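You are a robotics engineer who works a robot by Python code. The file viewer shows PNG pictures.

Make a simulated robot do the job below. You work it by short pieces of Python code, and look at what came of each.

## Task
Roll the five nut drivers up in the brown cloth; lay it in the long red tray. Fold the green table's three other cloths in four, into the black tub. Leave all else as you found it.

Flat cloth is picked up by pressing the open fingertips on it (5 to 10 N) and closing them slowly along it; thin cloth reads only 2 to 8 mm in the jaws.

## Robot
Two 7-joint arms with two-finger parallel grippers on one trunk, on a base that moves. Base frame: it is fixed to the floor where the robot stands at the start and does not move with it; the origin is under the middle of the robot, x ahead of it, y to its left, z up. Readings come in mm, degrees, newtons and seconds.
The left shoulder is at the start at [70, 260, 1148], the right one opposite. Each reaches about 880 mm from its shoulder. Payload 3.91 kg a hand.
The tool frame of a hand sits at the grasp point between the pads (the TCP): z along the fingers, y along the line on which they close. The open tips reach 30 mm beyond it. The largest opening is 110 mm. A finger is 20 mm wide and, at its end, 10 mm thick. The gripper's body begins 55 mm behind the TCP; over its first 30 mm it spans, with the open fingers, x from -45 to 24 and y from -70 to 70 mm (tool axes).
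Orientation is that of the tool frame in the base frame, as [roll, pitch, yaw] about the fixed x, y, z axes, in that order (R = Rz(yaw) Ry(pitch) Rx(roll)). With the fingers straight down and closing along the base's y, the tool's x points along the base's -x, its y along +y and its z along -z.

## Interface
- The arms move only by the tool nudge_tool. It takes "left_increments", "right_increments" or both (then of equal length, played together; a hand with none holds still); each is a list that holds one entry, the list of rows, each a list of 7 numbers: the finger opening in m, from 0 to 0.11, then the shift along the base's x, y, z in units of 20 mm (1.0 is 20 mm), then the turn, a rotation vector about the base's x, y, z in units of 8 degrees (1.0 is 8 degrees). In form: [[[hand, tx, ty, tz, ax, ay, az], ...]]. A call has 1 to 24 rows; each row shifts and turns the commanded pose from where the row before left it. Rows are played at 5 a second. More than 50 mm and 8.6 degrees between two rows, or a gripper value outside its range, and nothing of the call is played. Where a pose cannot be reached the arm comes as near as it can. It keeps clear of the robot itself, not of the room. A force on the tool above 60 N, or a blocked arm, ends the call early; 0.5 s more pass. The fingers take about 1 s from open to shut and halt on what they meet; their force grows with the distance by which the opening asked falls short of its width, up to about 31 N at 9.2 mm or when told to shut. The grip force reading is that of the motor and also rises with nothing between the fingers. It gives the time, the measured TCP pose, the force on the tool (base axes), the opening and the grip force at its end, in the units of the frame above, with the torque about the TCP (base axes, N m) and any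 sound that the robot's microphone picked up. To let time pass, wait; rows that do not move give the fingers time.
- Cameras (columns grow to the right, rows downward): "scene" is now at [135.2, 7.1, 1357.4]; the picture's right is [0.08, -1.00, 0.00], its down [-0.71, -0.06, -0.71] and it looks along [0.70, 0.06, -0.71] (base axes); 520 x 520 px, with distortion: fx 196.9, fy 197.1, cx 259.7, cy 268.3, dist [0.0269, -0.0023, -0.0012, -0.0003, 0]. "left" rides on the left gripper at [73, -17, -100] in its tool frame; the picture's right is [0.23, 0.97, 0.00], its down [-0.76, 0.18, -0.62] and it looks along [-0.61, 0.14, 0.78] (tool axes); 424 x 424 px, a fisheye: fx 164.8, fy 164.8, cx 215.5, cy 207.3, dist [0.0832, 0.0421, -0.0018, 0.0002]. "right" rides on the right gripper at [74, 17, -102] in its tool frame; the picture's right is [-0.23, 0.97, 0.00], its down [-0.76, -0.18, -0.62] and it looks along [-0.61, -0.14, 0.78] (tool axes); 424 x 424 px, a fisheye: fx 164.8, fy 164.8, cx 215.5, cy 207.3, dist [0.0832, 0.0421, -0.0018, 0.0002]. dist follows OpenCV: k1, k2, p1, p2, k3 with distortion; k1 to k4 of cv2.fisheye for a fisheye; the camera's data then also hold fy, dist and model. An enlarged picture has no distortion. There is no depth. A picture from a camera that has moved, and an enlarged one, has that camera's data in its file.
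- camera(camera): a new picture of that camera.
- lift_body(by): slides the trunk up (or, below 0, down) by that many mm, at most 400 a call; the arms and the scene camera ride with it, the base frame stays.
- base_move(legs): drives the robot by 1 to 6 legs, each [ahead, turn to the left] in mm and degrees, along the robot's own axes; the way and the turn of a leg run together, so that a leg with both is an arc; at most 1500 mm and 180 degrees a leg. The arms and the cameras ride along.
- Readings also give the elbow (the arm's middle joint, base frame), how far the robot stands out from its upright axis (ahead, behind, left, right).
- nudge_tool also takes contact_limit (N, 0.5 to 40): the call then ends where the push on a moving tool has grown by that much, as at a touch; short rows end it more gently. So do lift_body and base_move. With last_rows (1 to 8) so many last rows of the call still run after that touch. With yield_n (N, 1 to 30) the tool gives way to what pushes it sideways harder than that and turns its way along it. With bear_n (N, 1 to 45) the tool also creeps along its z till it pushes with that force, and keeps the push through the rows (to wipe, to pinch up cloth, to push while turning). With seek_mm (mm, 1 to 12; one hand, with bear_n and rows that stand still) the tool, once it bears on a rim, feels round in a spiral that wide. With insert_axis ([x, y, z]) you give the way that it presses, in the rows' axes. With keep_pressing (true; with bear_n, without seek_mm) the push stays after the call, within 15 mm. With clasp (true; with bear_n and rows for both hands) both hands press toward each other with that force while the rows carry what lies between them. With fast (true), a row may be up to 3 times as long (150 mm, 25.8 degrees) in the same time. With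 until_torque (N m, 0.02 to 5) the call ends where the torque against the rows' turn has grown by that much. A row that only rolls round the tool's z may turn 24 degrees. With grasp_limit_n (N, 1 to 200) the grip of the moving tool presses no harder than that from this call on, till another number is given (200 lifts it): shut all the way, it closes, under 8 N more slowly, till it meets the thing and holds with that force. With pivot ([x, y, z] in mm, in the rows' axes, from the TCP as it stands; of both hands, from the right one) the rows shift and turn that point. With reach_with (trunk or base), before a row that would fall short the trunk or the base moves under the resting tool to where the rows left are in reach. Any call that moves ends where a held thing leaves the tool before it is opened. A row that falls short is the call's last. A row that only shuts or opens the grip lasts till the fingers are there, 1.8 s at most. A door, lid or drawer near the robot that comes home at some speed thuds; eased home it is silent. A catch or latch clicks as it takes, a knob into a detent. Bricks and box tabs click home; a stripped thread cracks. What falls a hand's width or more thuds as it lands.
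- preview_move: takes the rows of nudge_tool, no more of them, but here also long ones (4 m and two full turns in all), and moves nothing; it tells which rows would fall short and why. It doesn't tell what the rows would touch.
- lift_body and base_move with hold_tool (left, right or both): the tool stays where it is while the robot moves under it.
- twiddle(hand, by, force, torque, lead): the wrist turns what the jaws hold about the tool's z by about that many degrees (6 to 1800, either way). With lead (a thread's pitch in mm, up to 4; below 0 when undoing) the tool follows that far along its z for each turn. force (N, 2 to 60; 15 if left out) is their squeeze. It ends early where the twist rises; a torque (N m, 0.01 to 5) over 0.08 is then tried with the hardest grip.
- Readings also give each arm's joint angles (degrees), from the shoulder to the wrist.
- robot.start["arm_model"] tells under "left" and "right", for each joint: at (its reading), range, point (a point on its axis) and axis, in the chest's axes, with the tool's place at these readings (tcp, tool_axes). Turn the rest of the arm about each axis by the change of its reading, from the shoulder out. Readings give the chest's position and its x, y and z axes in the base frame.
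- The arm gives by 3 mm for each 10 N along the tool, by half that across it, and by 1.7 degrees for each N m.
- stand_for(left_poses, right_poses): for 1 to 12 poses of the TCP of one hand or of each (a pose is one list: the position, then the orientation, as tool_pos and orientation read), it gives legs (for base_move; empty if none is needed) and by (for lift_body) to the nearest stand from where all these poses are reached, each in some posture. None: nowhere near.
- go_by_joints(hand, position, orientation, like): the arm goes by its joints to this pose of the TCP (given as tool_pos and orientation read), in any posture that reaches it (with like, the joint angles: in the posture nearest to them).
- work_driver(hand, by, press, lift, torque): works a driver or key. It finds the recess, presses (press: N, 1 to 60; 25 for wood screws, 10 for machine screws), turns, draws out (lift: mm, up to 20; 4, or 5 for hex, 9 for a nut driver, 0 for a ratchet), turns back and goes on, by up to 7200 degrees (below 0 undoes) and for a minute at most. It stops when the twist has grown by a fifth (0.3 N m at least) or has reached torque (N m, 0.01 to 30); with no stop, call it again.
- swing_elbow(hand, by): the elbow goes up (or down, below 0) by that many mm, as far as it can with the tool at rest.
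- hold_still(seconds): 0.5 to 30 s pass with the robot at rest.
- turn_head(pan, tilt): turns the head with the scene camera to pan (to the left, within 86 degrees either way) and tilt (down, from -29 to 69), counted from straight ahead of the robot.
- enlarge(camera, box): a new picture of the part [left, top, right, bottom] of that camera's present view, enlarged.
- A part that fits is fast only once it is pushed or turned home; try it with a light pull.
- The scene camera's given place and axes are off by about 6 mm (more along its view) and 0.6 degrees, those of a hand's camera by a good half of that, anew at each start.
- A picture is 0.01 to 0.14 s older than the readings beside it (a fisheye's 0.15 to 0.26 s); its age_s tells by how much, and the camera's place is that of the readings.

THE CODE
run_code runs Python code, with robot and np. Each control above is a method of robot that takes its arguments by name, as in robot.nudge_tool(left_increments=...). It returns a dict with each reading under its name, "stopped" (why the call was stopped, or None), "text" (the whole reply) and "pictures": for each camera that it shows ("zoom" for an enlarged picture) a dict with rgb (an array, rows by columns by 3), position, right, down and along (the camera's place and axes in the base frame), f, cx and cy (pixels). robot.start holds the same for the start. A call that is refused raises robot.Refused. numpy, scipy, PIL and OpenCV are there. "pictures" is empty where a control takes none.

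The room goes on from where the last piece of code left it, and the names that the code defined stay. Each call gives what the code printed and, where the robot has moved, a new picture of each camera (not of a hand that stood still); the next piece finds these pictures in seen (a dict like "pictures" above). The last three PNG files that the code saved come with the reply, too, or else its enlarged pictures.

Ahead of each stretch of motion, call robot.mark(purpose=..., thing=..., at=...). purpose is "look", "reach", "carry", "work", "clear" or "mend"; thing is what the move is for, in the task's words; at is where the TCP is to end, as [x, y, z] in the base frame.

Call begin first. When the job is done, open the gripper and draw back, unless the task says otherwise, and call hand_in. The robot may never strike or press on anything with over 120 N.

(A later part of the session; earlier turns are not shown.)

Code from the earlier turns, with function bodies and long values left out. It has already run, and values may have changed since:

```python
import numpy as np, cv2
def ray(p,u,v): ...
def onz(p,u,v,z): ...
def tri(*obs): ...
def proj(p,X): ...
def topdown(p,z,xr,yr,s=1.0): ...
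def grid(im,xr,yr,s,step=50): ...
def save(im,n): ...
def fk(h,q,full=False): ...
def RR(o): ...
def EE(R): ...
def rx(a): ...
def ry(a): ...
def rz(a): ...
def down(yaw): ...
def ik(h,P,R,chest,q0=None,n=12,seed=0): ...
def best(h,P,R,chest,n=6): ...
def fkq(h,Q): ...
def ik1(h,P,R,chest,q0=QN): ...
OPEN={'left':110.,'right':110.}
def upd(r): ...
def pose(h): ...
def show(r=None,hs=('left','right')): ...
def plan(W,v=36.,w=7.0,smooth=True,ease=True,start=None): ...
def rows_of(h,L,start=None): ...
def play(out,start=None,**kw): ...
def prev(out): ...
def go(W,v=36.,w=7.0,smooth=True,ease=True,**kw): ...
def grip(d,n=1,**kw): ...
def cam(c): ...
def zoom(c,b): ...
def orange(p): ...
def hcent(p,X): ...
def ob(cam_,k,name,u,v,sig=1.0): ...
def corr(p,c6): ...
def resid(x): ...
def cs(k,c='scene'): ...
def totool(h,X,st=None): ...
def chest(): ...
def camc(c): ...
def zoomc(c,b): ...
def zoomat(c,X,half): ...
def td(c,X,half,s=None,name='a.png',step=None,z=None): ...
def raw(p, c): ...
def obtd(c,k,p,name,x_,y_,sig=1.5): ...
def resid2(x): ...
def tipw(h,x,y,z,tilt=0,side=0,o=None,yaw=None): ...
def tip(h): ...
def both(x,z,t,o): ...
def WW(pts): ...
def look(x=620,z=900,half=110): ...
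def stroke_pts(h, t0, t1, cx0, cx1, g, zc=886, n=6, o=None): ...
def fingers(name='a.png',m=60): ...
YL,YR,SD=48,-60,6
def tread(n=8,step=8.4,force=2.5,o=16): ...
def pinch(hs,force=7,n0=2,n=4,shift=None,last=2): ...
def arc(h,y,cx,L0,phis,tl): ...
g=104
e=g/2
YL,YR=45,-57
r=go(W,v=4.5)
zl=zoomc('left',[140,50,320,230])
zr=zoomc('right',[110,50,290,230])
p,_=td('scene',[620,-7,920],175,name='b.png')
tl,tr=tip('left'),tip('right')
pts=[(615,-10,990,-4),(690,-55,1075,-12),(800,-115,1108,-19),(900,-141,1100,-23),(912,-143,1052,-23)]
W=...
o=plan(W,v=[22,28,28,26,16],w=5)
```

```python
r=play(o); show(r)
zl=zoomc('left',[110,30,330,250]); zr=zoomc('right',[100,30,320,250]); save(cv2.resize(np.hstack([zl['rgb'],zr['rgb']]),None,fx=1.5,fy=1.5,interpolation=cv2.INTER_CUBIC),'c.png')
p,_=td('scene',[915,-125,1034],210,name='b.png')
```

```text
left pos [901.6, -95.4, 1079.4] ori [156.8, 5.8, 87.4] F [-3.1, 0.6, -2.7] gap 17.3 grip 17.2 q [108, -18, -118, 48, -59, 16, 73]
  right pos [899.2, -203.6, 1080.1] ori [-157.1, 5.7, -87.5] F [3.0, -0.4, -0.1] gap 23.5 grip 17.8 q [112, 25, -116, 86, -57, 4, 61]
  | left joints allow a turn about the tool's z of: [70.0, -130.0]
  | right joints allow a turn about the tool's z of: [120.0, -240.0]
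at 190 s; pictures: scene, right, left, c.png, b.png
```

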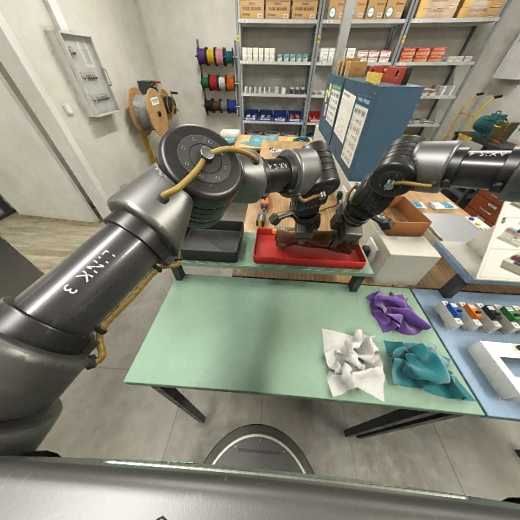

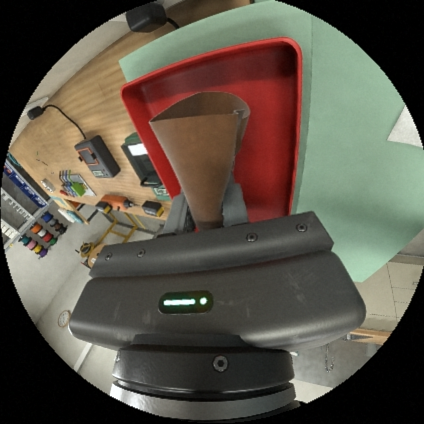

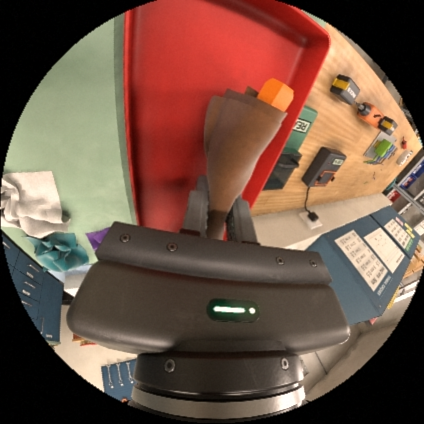

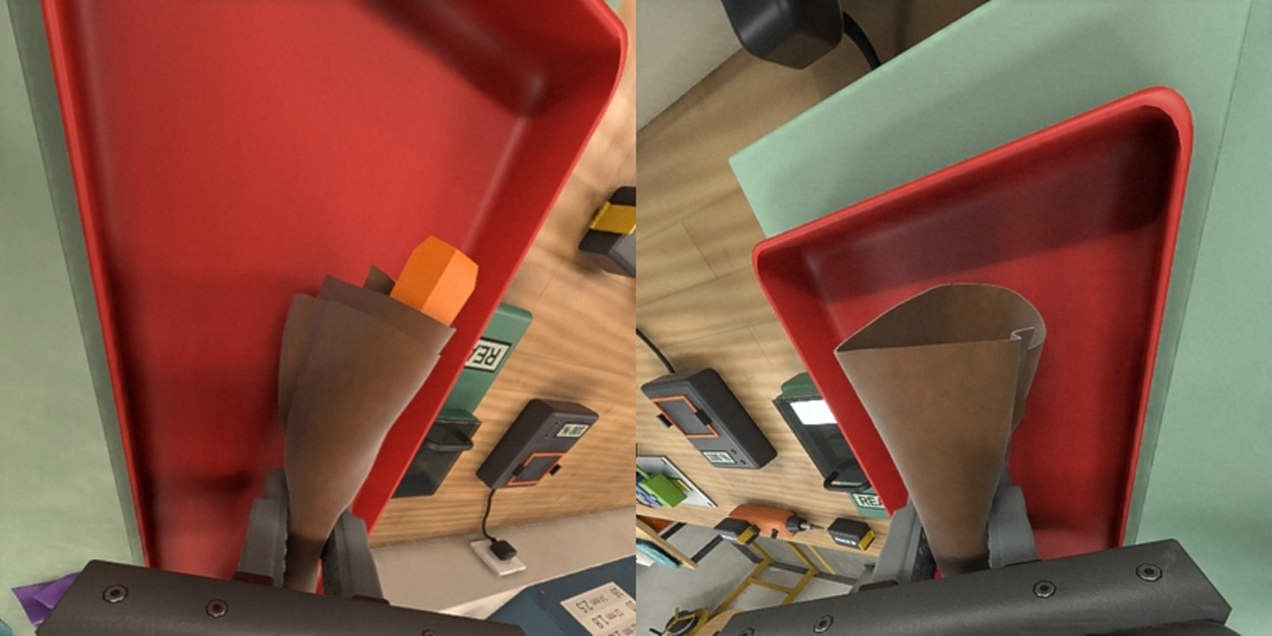

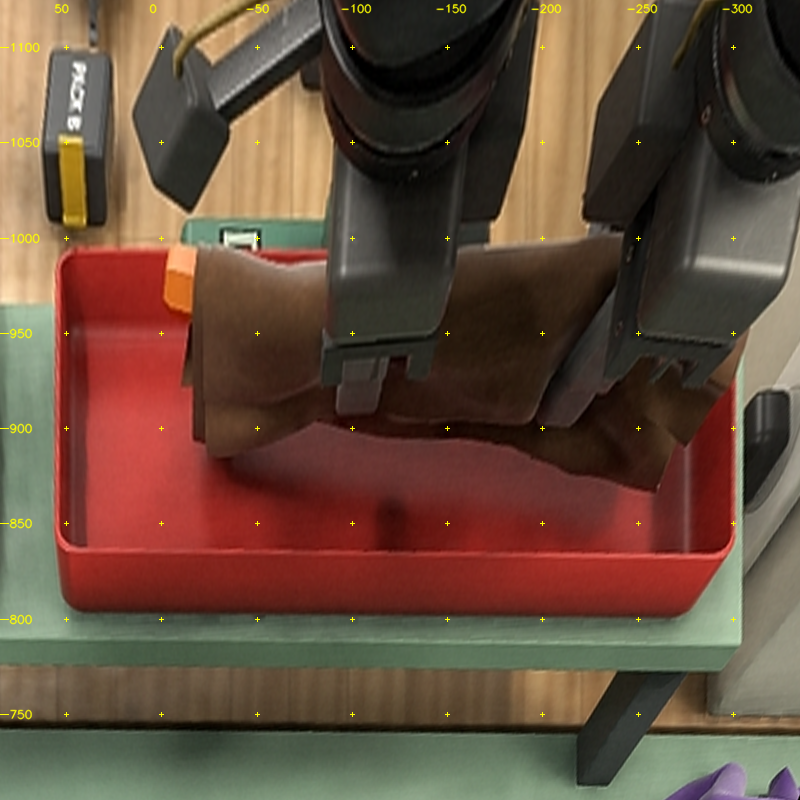

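```python
pl,Rl=pose('left'); pr,Rr=pose('right')
r=go({'left':[(pl+[0,2,-40],Rl,0)],'right':[(pr+[0,2,-40],Rr,0)]},v=3.5,ease=False,contact_limit=2.5); show(r); print(tip('left'),tip('right'))
zl=zoomc('left',[110,30,330,250]); zr=zoomc('right',[100,30,320,250]); save(cv2.resize(np.hstack([zl['rgb'],zr['rgb']]),None,fx=1.5,fy=1.5,interpolation=cv2.INTER_CUBIC),'c.png')
p,_=td('scene',[915,-125,1020],210,name='b.png')
```

```text
STOPPED: stopped in row 6 (left hand): the force on the tool changed by as much as was asked; the commanded pose now lies on the row's line, as far along as the tool got
  left pos [901.6, -94.6, 1064.0] ori [156.6, 5.5, 87.3] F [-3.5, 1.1, -1.9] gap 17.3 grip 16.7 q [107, -18, -118, 49, -59, 14, 73]
  right pos [899.3, -202.7, 1064.5] ori [-157.0, 5.8, -87.6] F [3.4, -0.8, -0.3] gap 23.5 grip 17.4 q [110, 25, -116, 86, -57, 2, 61]
  | left joints allow a turn about the tool's z of: [80.0, -160.0]
  | right joints allow a turn about the tool's z of: [120.0, -240.0]
  | stopped in row 6 (left hand): the force on the tool changed by as much as was asked; the commanded pose now lies on the row's line, as far along as the tool got
[ 913.4  -97.8 1036.6] [ 910.9 -199.4 1037. ]
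at 192 s; pictures: scene, right, left, c.png, b.png
```

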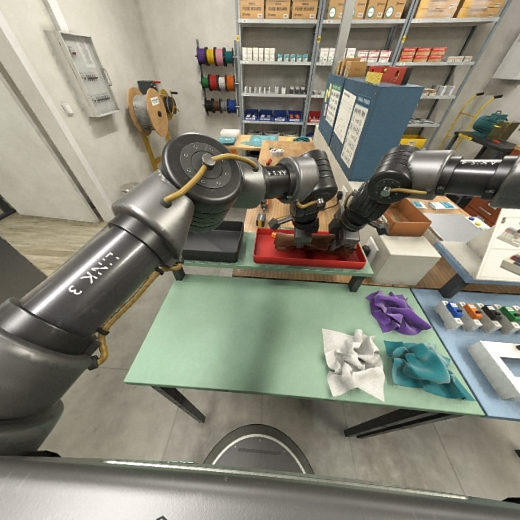

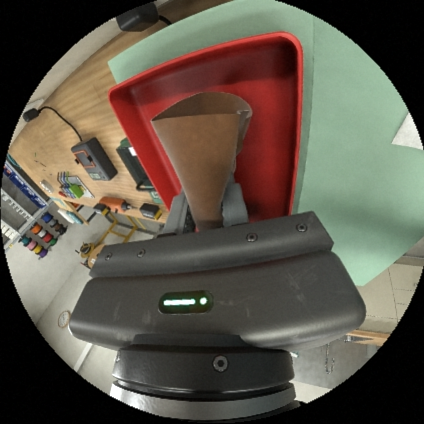

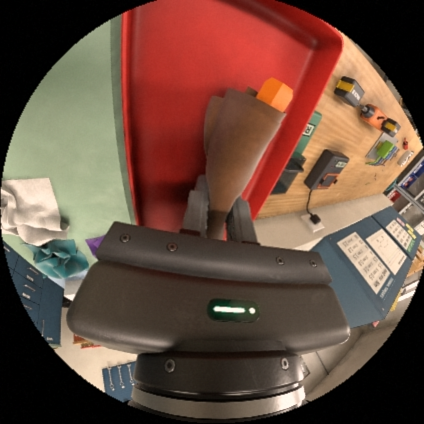

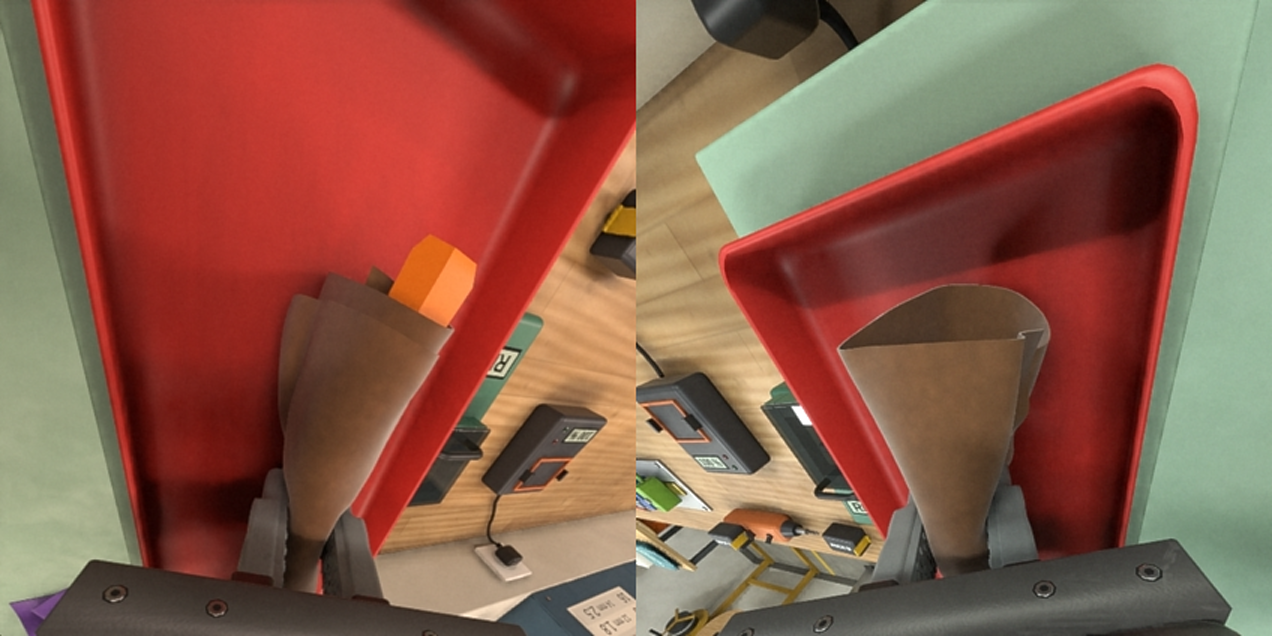

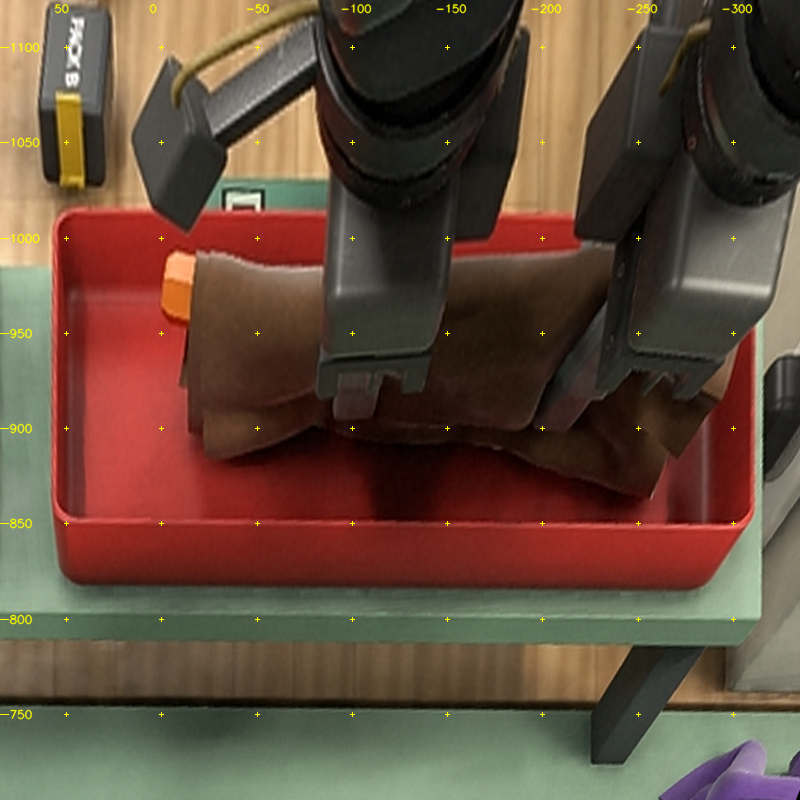

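```python
robot.mark(purpose='clear',thing='brown cloth roll',at=[880,-95,1130])
pl,Rl=pose('left'); pr,Rr=pose('right'); OPEN['left']=17; OPEN['right']=23
W={'left':[(pl+[0,0,-10],Rl,52),(pl+[0,0,-1],Rl,84)],'right':[(pr+[0,0,-10],Rr,54),(pr+[0,0,-1],Rr,84)]}
r=go(W,v=[2.2,3],ease=False,smooth=False,grasp_limit_n=200); show(r)
W={'left':[(pl+[-22,0,58],Rl,84)],'right':[(pr+[-22,0,58],Rr,84)]}
r=go(W,v=20); show(r)
zl=zoomc('left',[110,30,330,250]); zr=zoomc('right',[100,30,320,250]); save(cv2.resize(np.hstack([zl['rgb'],zr['rgb']]),None,fx=1.5,fy=1.5,interpolation=cv2.INTER_CUBIC),'c.png')
p,_=td('scene',[915,-125,1015],210,name='b.png')
p1,i1=td('left',[915,-60,1013],110,name=None,s=3); p2,i2=td('right',[915,-200,1013],110,name=None,s=3); save(np.hstack([i1,i2]),'a.png')
```

```text
left pos [901.8, -95.0, 1063.2] ori [156.7, 5.9, 88.3] F [-0.4, -0.1, -0.3] gap 84.2 grip 0.1 q [106, -18, -118, 48, -59, 14, 73]
  right pos [898.4, -202.4, 1063.3] ori [-156.6, 5.6, -87.5] F [0.2, 0.3, 0.0] gap 83.8 grip 0.1 q [110, 25, -116, 87, -57, 1, 61]
  | left joints allow a turn about the tool's z of: [80.0, -160.0]
  | right joints allow a turn about the tool's z of: [120.0, -240.0]
  left pos [878.7, -94.4, 1122.8] ori [156.7, 5.4, 87.1] F [-0.4, 0.1, -0.1] gap 84.2 grip 0.0 q [113, -16, -113, 55, -64, 15, 74]
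  right pos [876.3, -202.9, 1122.4] ori [-157.1, 5.6, -87.6] F [0.0, 0.1, -0.3] gap 83.8 grip 0.1 q [116, 26, -112, 91, -63, 5, 64]
  | left joints allow a turn about the tool's z of: [90.0, -110.0]
  | right joints allow a turn about the tool's z of: [110.0, -250.0]
at 195 s; pictures: scene, right, left, c.png, b.png, a.png
```

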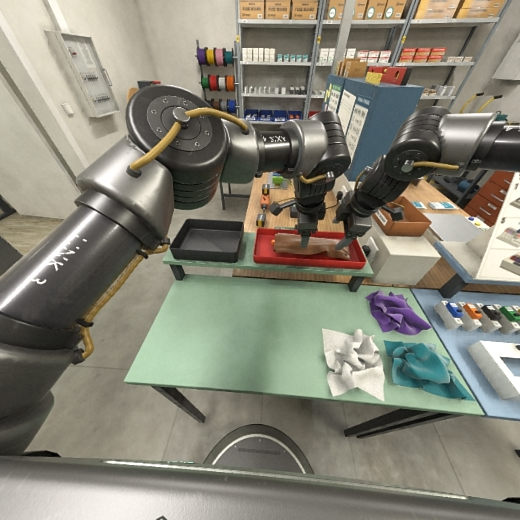

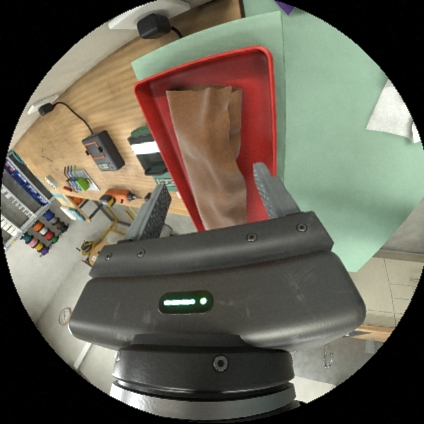

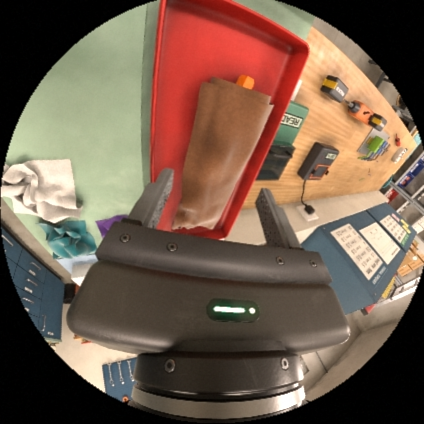

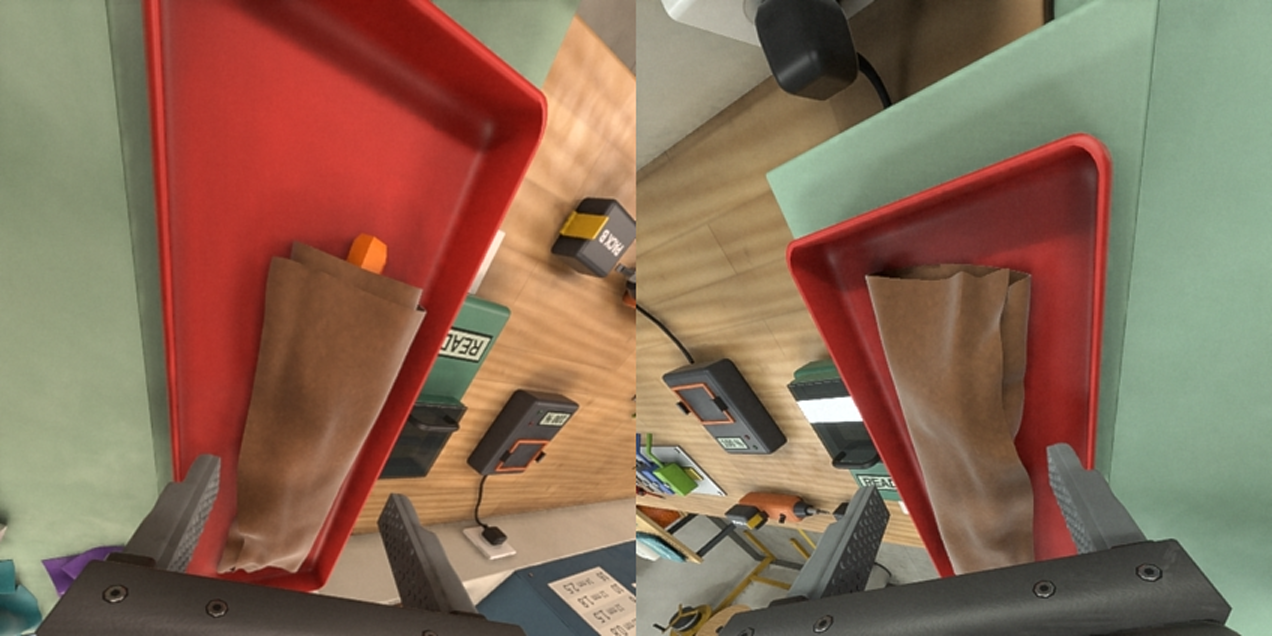

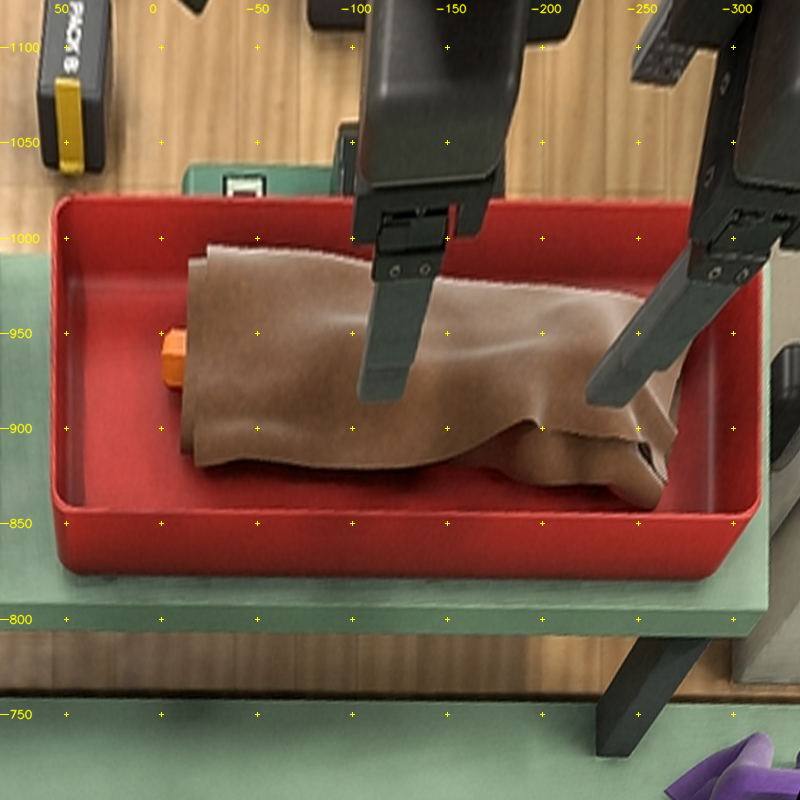

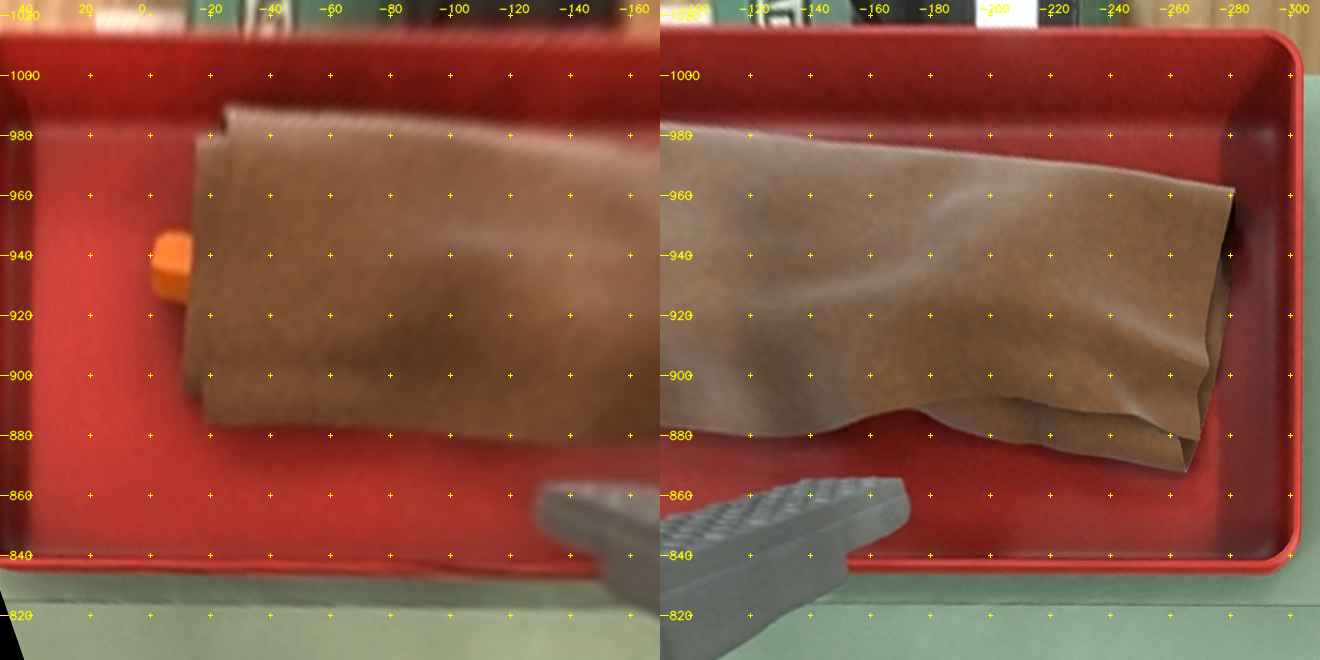

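```python
def poke(x,y,z,lean,yawd=18,g=110):
    R=rz(yawd)@rx(-lean)@down(180)
    return (np.array([x,y,z],float)-g/2*R[:,1]-30*R[:,2],R,g)
robot.mark(purpose='mend',thing='nut driver in the roll',at=list(poke(936,9,1035,40)[0]))
W={'left':[poke(925,8,1075,25),poke(936,9,1035,40)]}
o=plan(W,v=[30,16],w=8); print(poke(936,9,1035,40)[1][:,2],prev(o))
W2={'left':[poke(925,8,1075,25),poke(936,9,1035,40),poke(936,6,1015,40),poke(935,-45,1015,58)]}
print(prev(plan(W2,v=[30,16,10,8],w=8)))
```

```text
[ 0.2 -0.6 -0.8] every row is in reach
every row is in reach
at 195 s; pictures: scene
```

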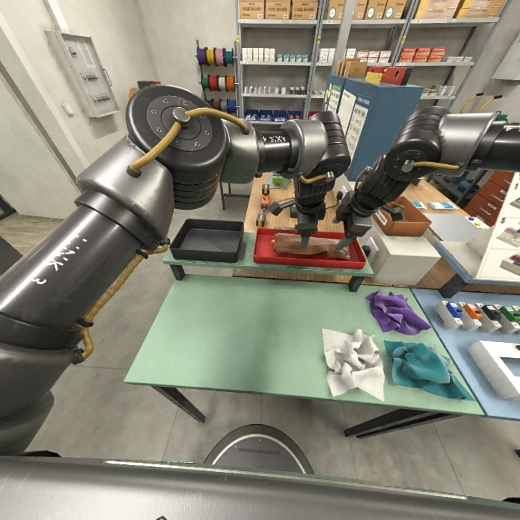

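```python
r=play(o); show(r)
zl=zoomat('left',[935,-20,1013],60); save(cv2.resize(zl['rgb'],None,fx=2,fy=2,interpolation=cv2.INTER_CUBIC),'c.png')
p,_=td('scene',[915,-125,1015],210,name='b.png')
```

```text
left pos [943.0, -11.8, 1093.0] ori [-140.0, 0.0, -162.0] F [-0.4, -0.2, 0.0] gap 109.2 grip 0.1 q [94, 6, -85, 48, -60, 18, 156]
  right pos [877.5, -202.1, 1122.5] ori [-157.1, 5.6, -87.6] F [0.3, 0.5, -0.1] gap 83.8 grip 0.1 q [116, 26, -112, 90, -63, 5, 64]
  | left joints allow a turn about the tool's z of: [360.0, -50.0]
at 199 s; pictures: scene, left, c.png, b.png
```

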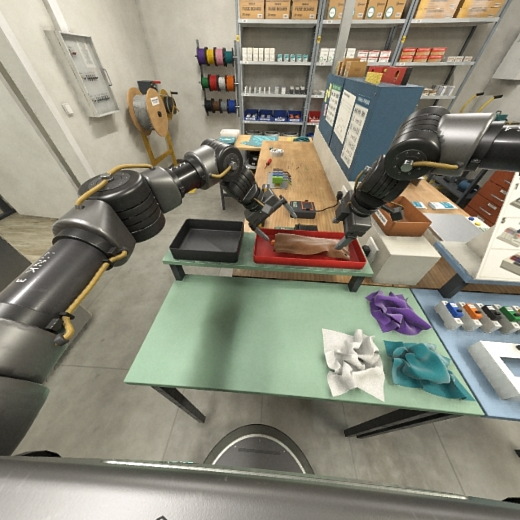

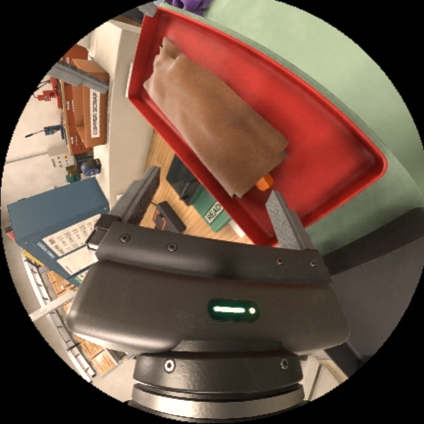

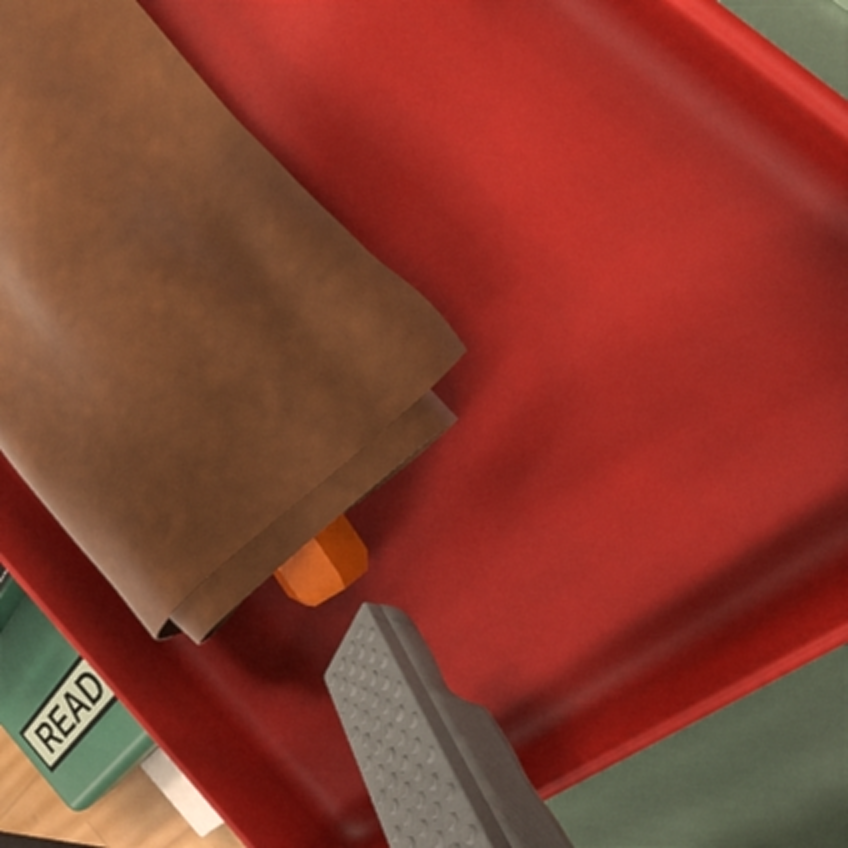

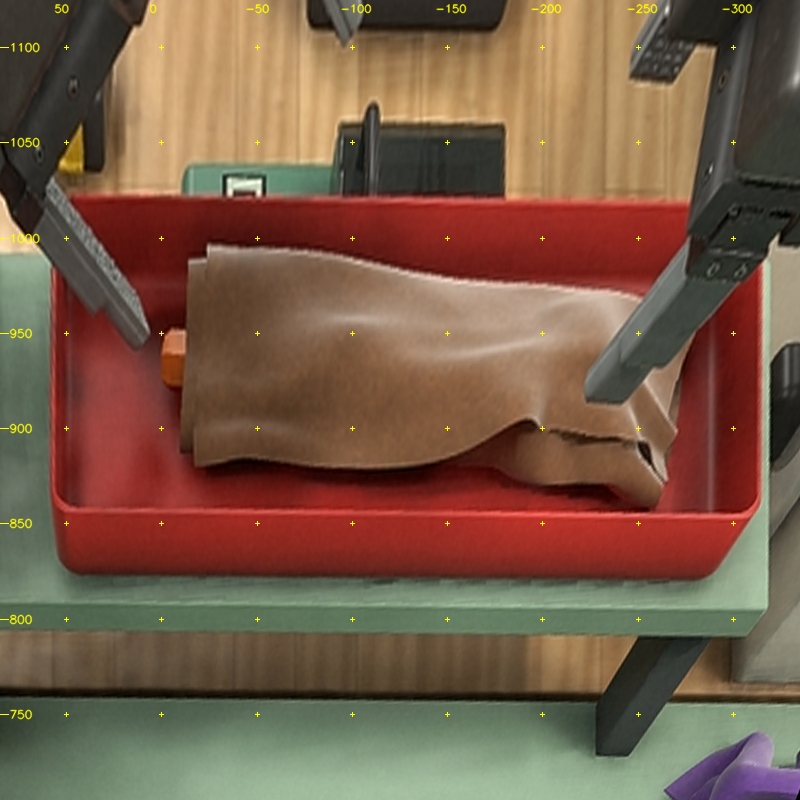

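```python
def sp(x,y,z=1015): return (p,*proj(p,[x,y,z])[0])
print('butt',tri((zl,340/2,580/2),sp(937,-1)))
print('outer end corner',tri((zl,466/2,350/2),sp(880,-18)))
print('inner rear',tri((zl,457/2,420/2),sp(887,-11)))
print('inner front',tri((zl,200/2,645/2),sp(988,-15)))
print('outer front',tri((zl,157/2,640/2),sp(995,-25)))
```

```text
butt (array([ 932.4,   -1.3, 1018.6]), [0.3, 0.3])
outer end corner (array([ 885.8,  -17.9, 1009.9]), [0.4, 0.4])
inner rear (array([ 896.6,  -10.5, 1006.7]), [0.9, 0.9])
inner front (array([ 962.8,  -13.2, 1032.5]), [1.0, 1.0])
outer front (array([ 975.1,  -23. , 1028.4]), [1.1, 1.1])
at 199 s; pictures: none, as the robot has not moved
```

```python
robot.mark(purpose='mend',thing='nut driver in the roll',at=list(poke(932,-42,1016,58)[0]))
r=go({'left':[poke(933,6,1016.5,41)]},v=9); show(r,['left'])
r=go({'left':[poke(933,-14,1016,50),poke(932,-43,1016,58)]},v=5,w=3,ease=False,contact_limit=6); show(r,['left'])
P,R=pose('left'); print('finger edge',P+55*R[:,1]+30*R[:,2])
zl=zoomat('left',[935,-40,1013],70); zr=zoomat('right',[915,-240,1013],70); save(cv2.resize(np.hstack([zl['rgb'],zr['rgb']]),None,fx=1.5,fy=1.5,interpolation=cv2.INTER_CUBIC),'c.png')
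p,_=td('scene',[915,-125,1020],210,name='b.png')
```

```text
left pos [940.5, -14.7, 1075.1] ori [-139.0, 0.1, -162.0] F [-0.4, -0.1, -0.1] gap 109.2 grip 0.0 q [91, 7, -84, 50, -58, 15, 156]
  | left joints allow a turn about the tool's z of: [360.0, -50.0]
  left pos [932.6, -45.6, 1078.5] ori [-122.3, -0.2, -161.9] F [-0.6, 0.6, 0.0] gap 109.2 grip 0.4 q [81, 12, -74, 62, -45, 10, 156]
  | left joints allow a turn about the tool's z of: [360.0, -80.0]
finger edge [ 931.1  -41.8 1016. ]
at 203 s; pictures: scene, left, c.png, b.png
```

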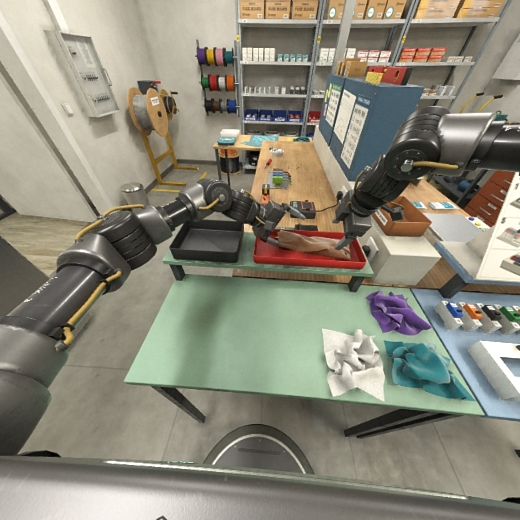

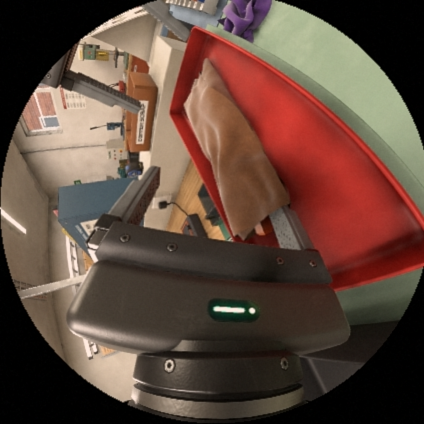

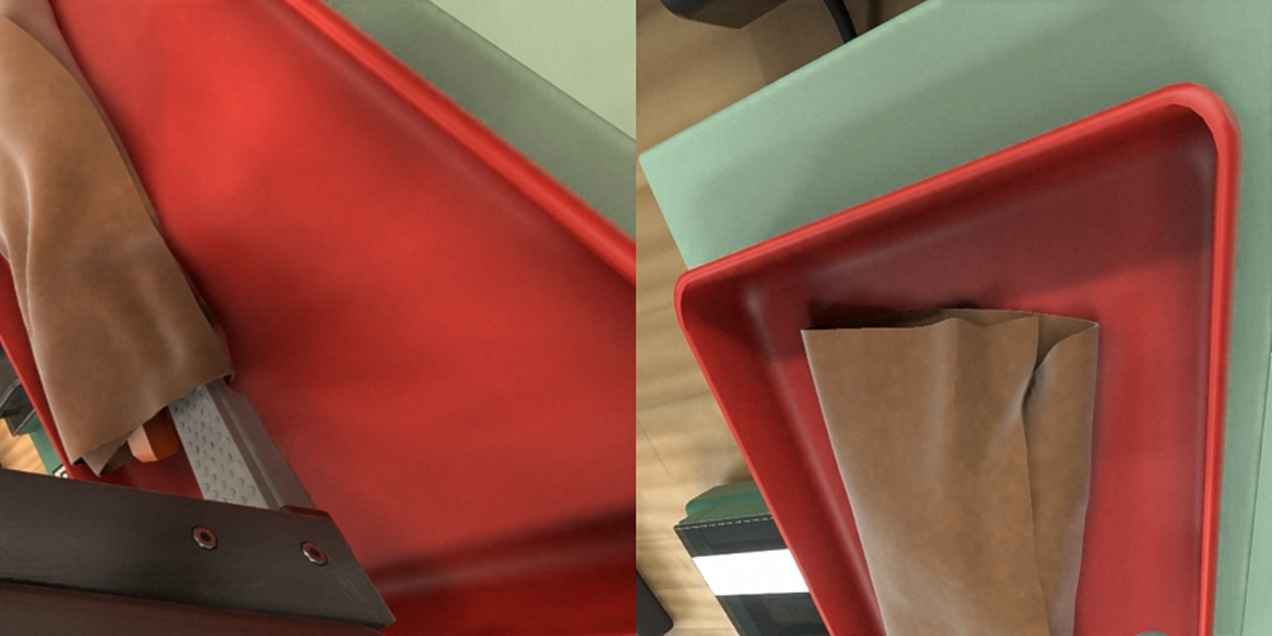

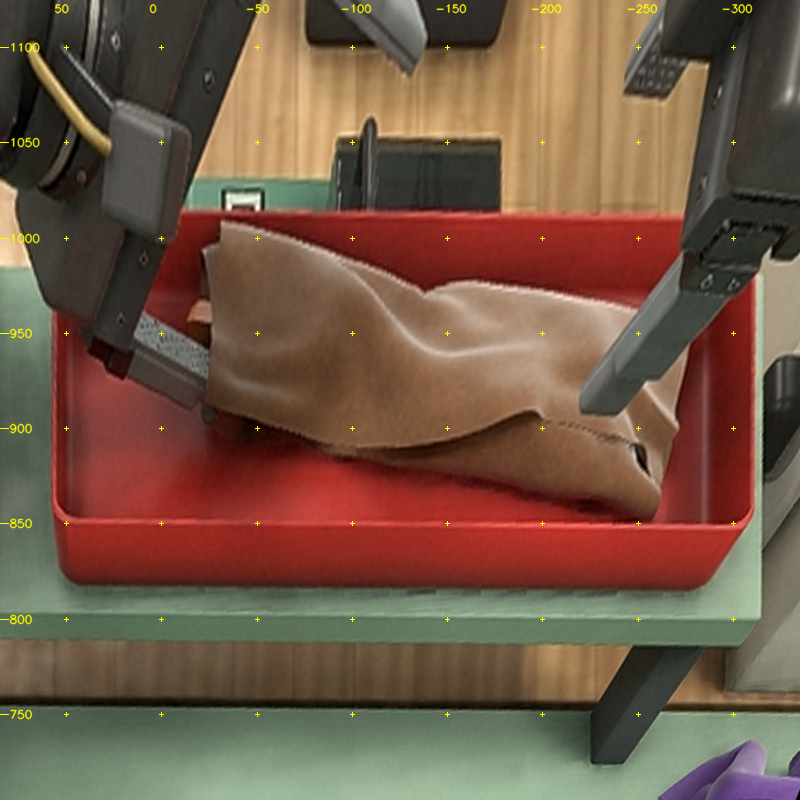

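```python
def lean_pose(x,y,z,lean,yawd=0,tilt=0,o=None):
    R=rz(yawd)@ry(tilt)@rx(-lean)@down(90)
    return (np.array([x,y,z],float)-30*R[:,2],R,o)
robot.mark(purpose='mend',thing='nut driver in the roll',at=list(lean_pose(940,10,1050,42,5,-12)[0]))
W={'left':[poke(926,-12,1024,50),poke(922,6,1055,38),lean_pose(940,8,1055,42,5,-12,40)]}
o=plan(W,v=[12,20,22],w=8); print(prev(o))
for yw,tl in[(0,0),(0,-15),(10,-10),(5,-12),(0,-22)]:
    P,R,_=lean_pose(935,-40,1010,45,yw,tl); print(yw,tl,ik1('left',P,R,chest()))
```

```text
every row is in reach
0 0 (np.float64(0.0006395883880569325), np.float64(24.389341511994896), array([  92.2,    1.4, -108.2,   37.8,  -41.4,   47. ,   59.1]))
0 -15 (np.float64(0.0020239597423957144), np.float64(34.142675485844066), array([ 87.7,  11.1, -92.1,  57.9, -43.6,  20.1,  48.4]))
10 -10 (np.float64(0.0016943717126594333), np.float64(35.264549725109056), array([ 86.9,  12.3, -89.7,  62.5, -44.6,  12.4,  60. ]))
5 -12 (np.float64(0.00033225189398468916), np.float64(34.43691781336912), array([ 86.7,  11.4, -89. ,  59.3, -45.9,  15.9,  52.9]))
0 -22 (np.float64(0.0018055041424446282), np.float64(37.17026511088309), array([ 84.6,  14.2, -87.2,  65. , -42.5,  10.5,  43.7]))
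at 203 s; pictures: scene
```

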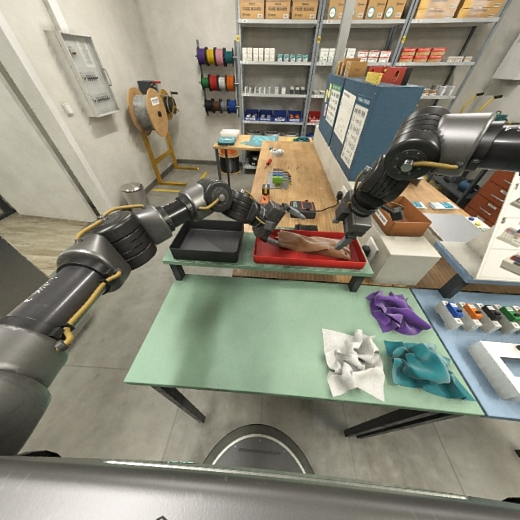

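```python
def poke(x,y,z,lean,yawd=18,tilt=0,g=110):
    R=rz(yawd)@ry(tilt)@rx(-lean)@down(180)
    return (np.array([x,y,z],float)-g/2*R[:,1]-30*R[:,2],R,g)
robot.mark(purpose='mend',thing='nut driver in the roll',at=list(poke(940,6,1030,42,0,-26)[0]))
W={'left':[poke(923,-16,1020,52),poke(921,2,1030,44,12,-8),poke(940,6,1032,42,0,-26)]}
o=plan(W,v=[10,12,16],w=7); print(prev(o)); r=play(o); show(r,['left'])
zl=zoomat('left',[940,-20,1013],55); save(cv2.resize(zl['rgb'],None,fx=2,fy=2,interpolation=cv2.INTER_CUBIC),'c.png')
p,_=td('scene',[925,-60,1015],110,name='b.png')
```

```text
every row is in reach
  left pos [913.6, -15.5, 1084.8] ori [-137.8, 26.2, 180.0] F [-0.2, -0.2, -0.2] gap 109.2 grip 0.0 q [88, 17, -82, 74, -48, 2, 137]
  | left joints allow a turn about the tool's z of: [350.0, -60.0]
at 205 s; pictures: scene, left, c.png, b.png
```

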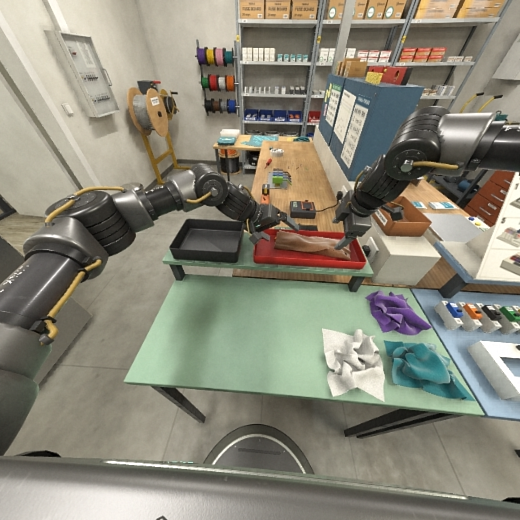

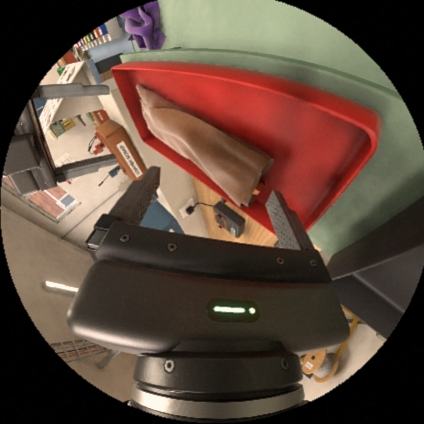

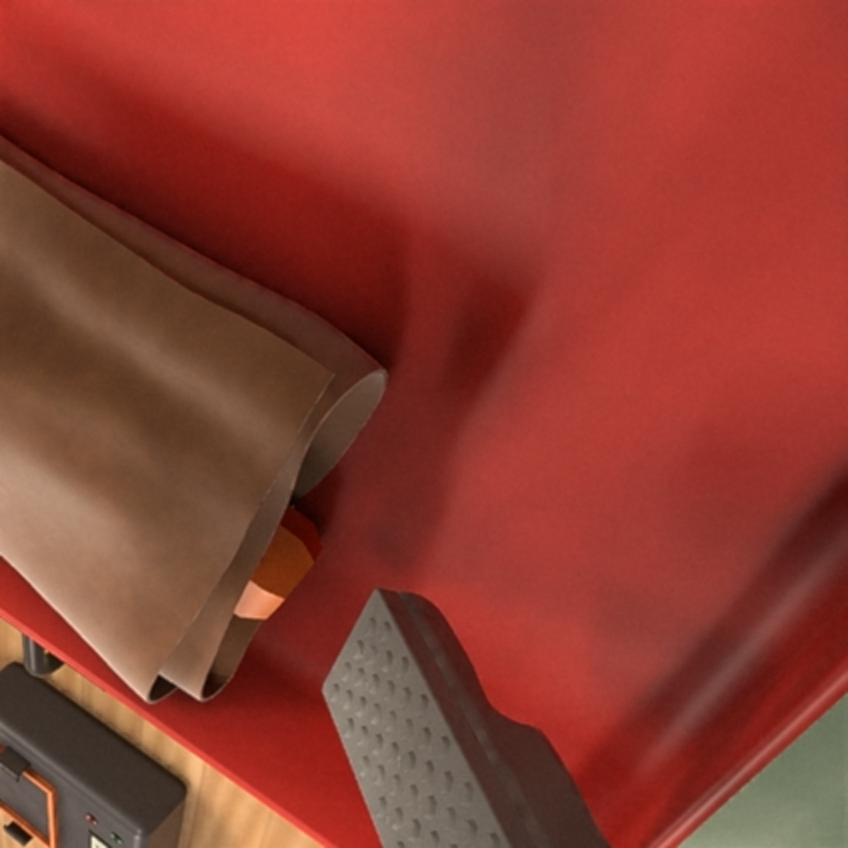

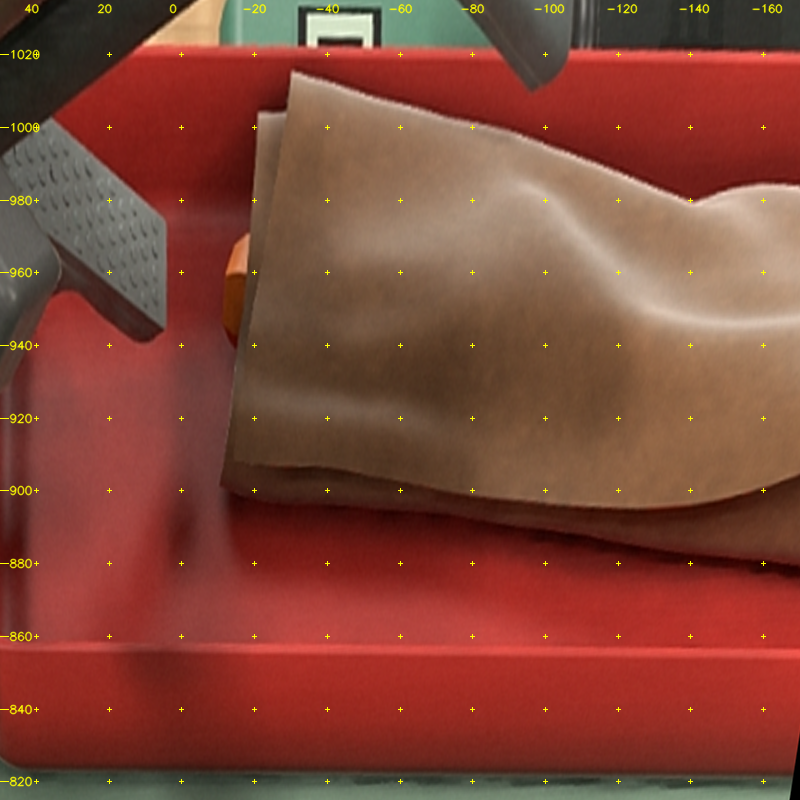

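```python
print(onz(zl,285/2,575/2,1016),onz(zl,285/2,575/2,1013))
W={'left':[poke(951,0,1016,43,-5,-27),poke(949.5,-14,1016,47,-5,-27),poke(946,-46,1015.5,54,-5,-27)]}
print(prev(plan(W)))
robot.mark(purpose='mend',thing='nut driver in the roll',at=list(W['left'][-1][0]))
r=go({'left':W['left'][:1]},v=10)
r=go({'left':W['left'][1:]},v=5,w=3,ease=False,contact_limit=6); show(r,['left'])
P,R=pose('left'); print('finger edge',P+55*R[:,1]+30*R[:,2])
zl=zoomat('left',[935,-40,1013],70); zr=zoomat('right',[915,-240,1013],70); save(cv2.resize(np.hstack([zl['rgb'],zr['rgb']]),None,fx=1.5,fy=1.5,interpolation=cv2.INTER_CUBIC),'c.png')
p,_=td('scene',[915,-125,1020],210,name='b.png')
```

```text
[ 950.6  -14.2 1016. ] [ 954.6  -15.6 1013. ]
every row is in reach
  left pos [917.0, -51.9, 1071.2] ori [-126.3, 27.4, 175.0] F [-0.4, -0.2, -0.1] gap 109.2 grip 0.1 q [83, 13, -82, 65, -39, 16, 126]
  | left joints allow a turn about the tool's z of: [340.0, -90.0]
finger edge [ 946.2  -46.  1016.1]
at 208 s; pictures: scene, left, c.png, b.png
```

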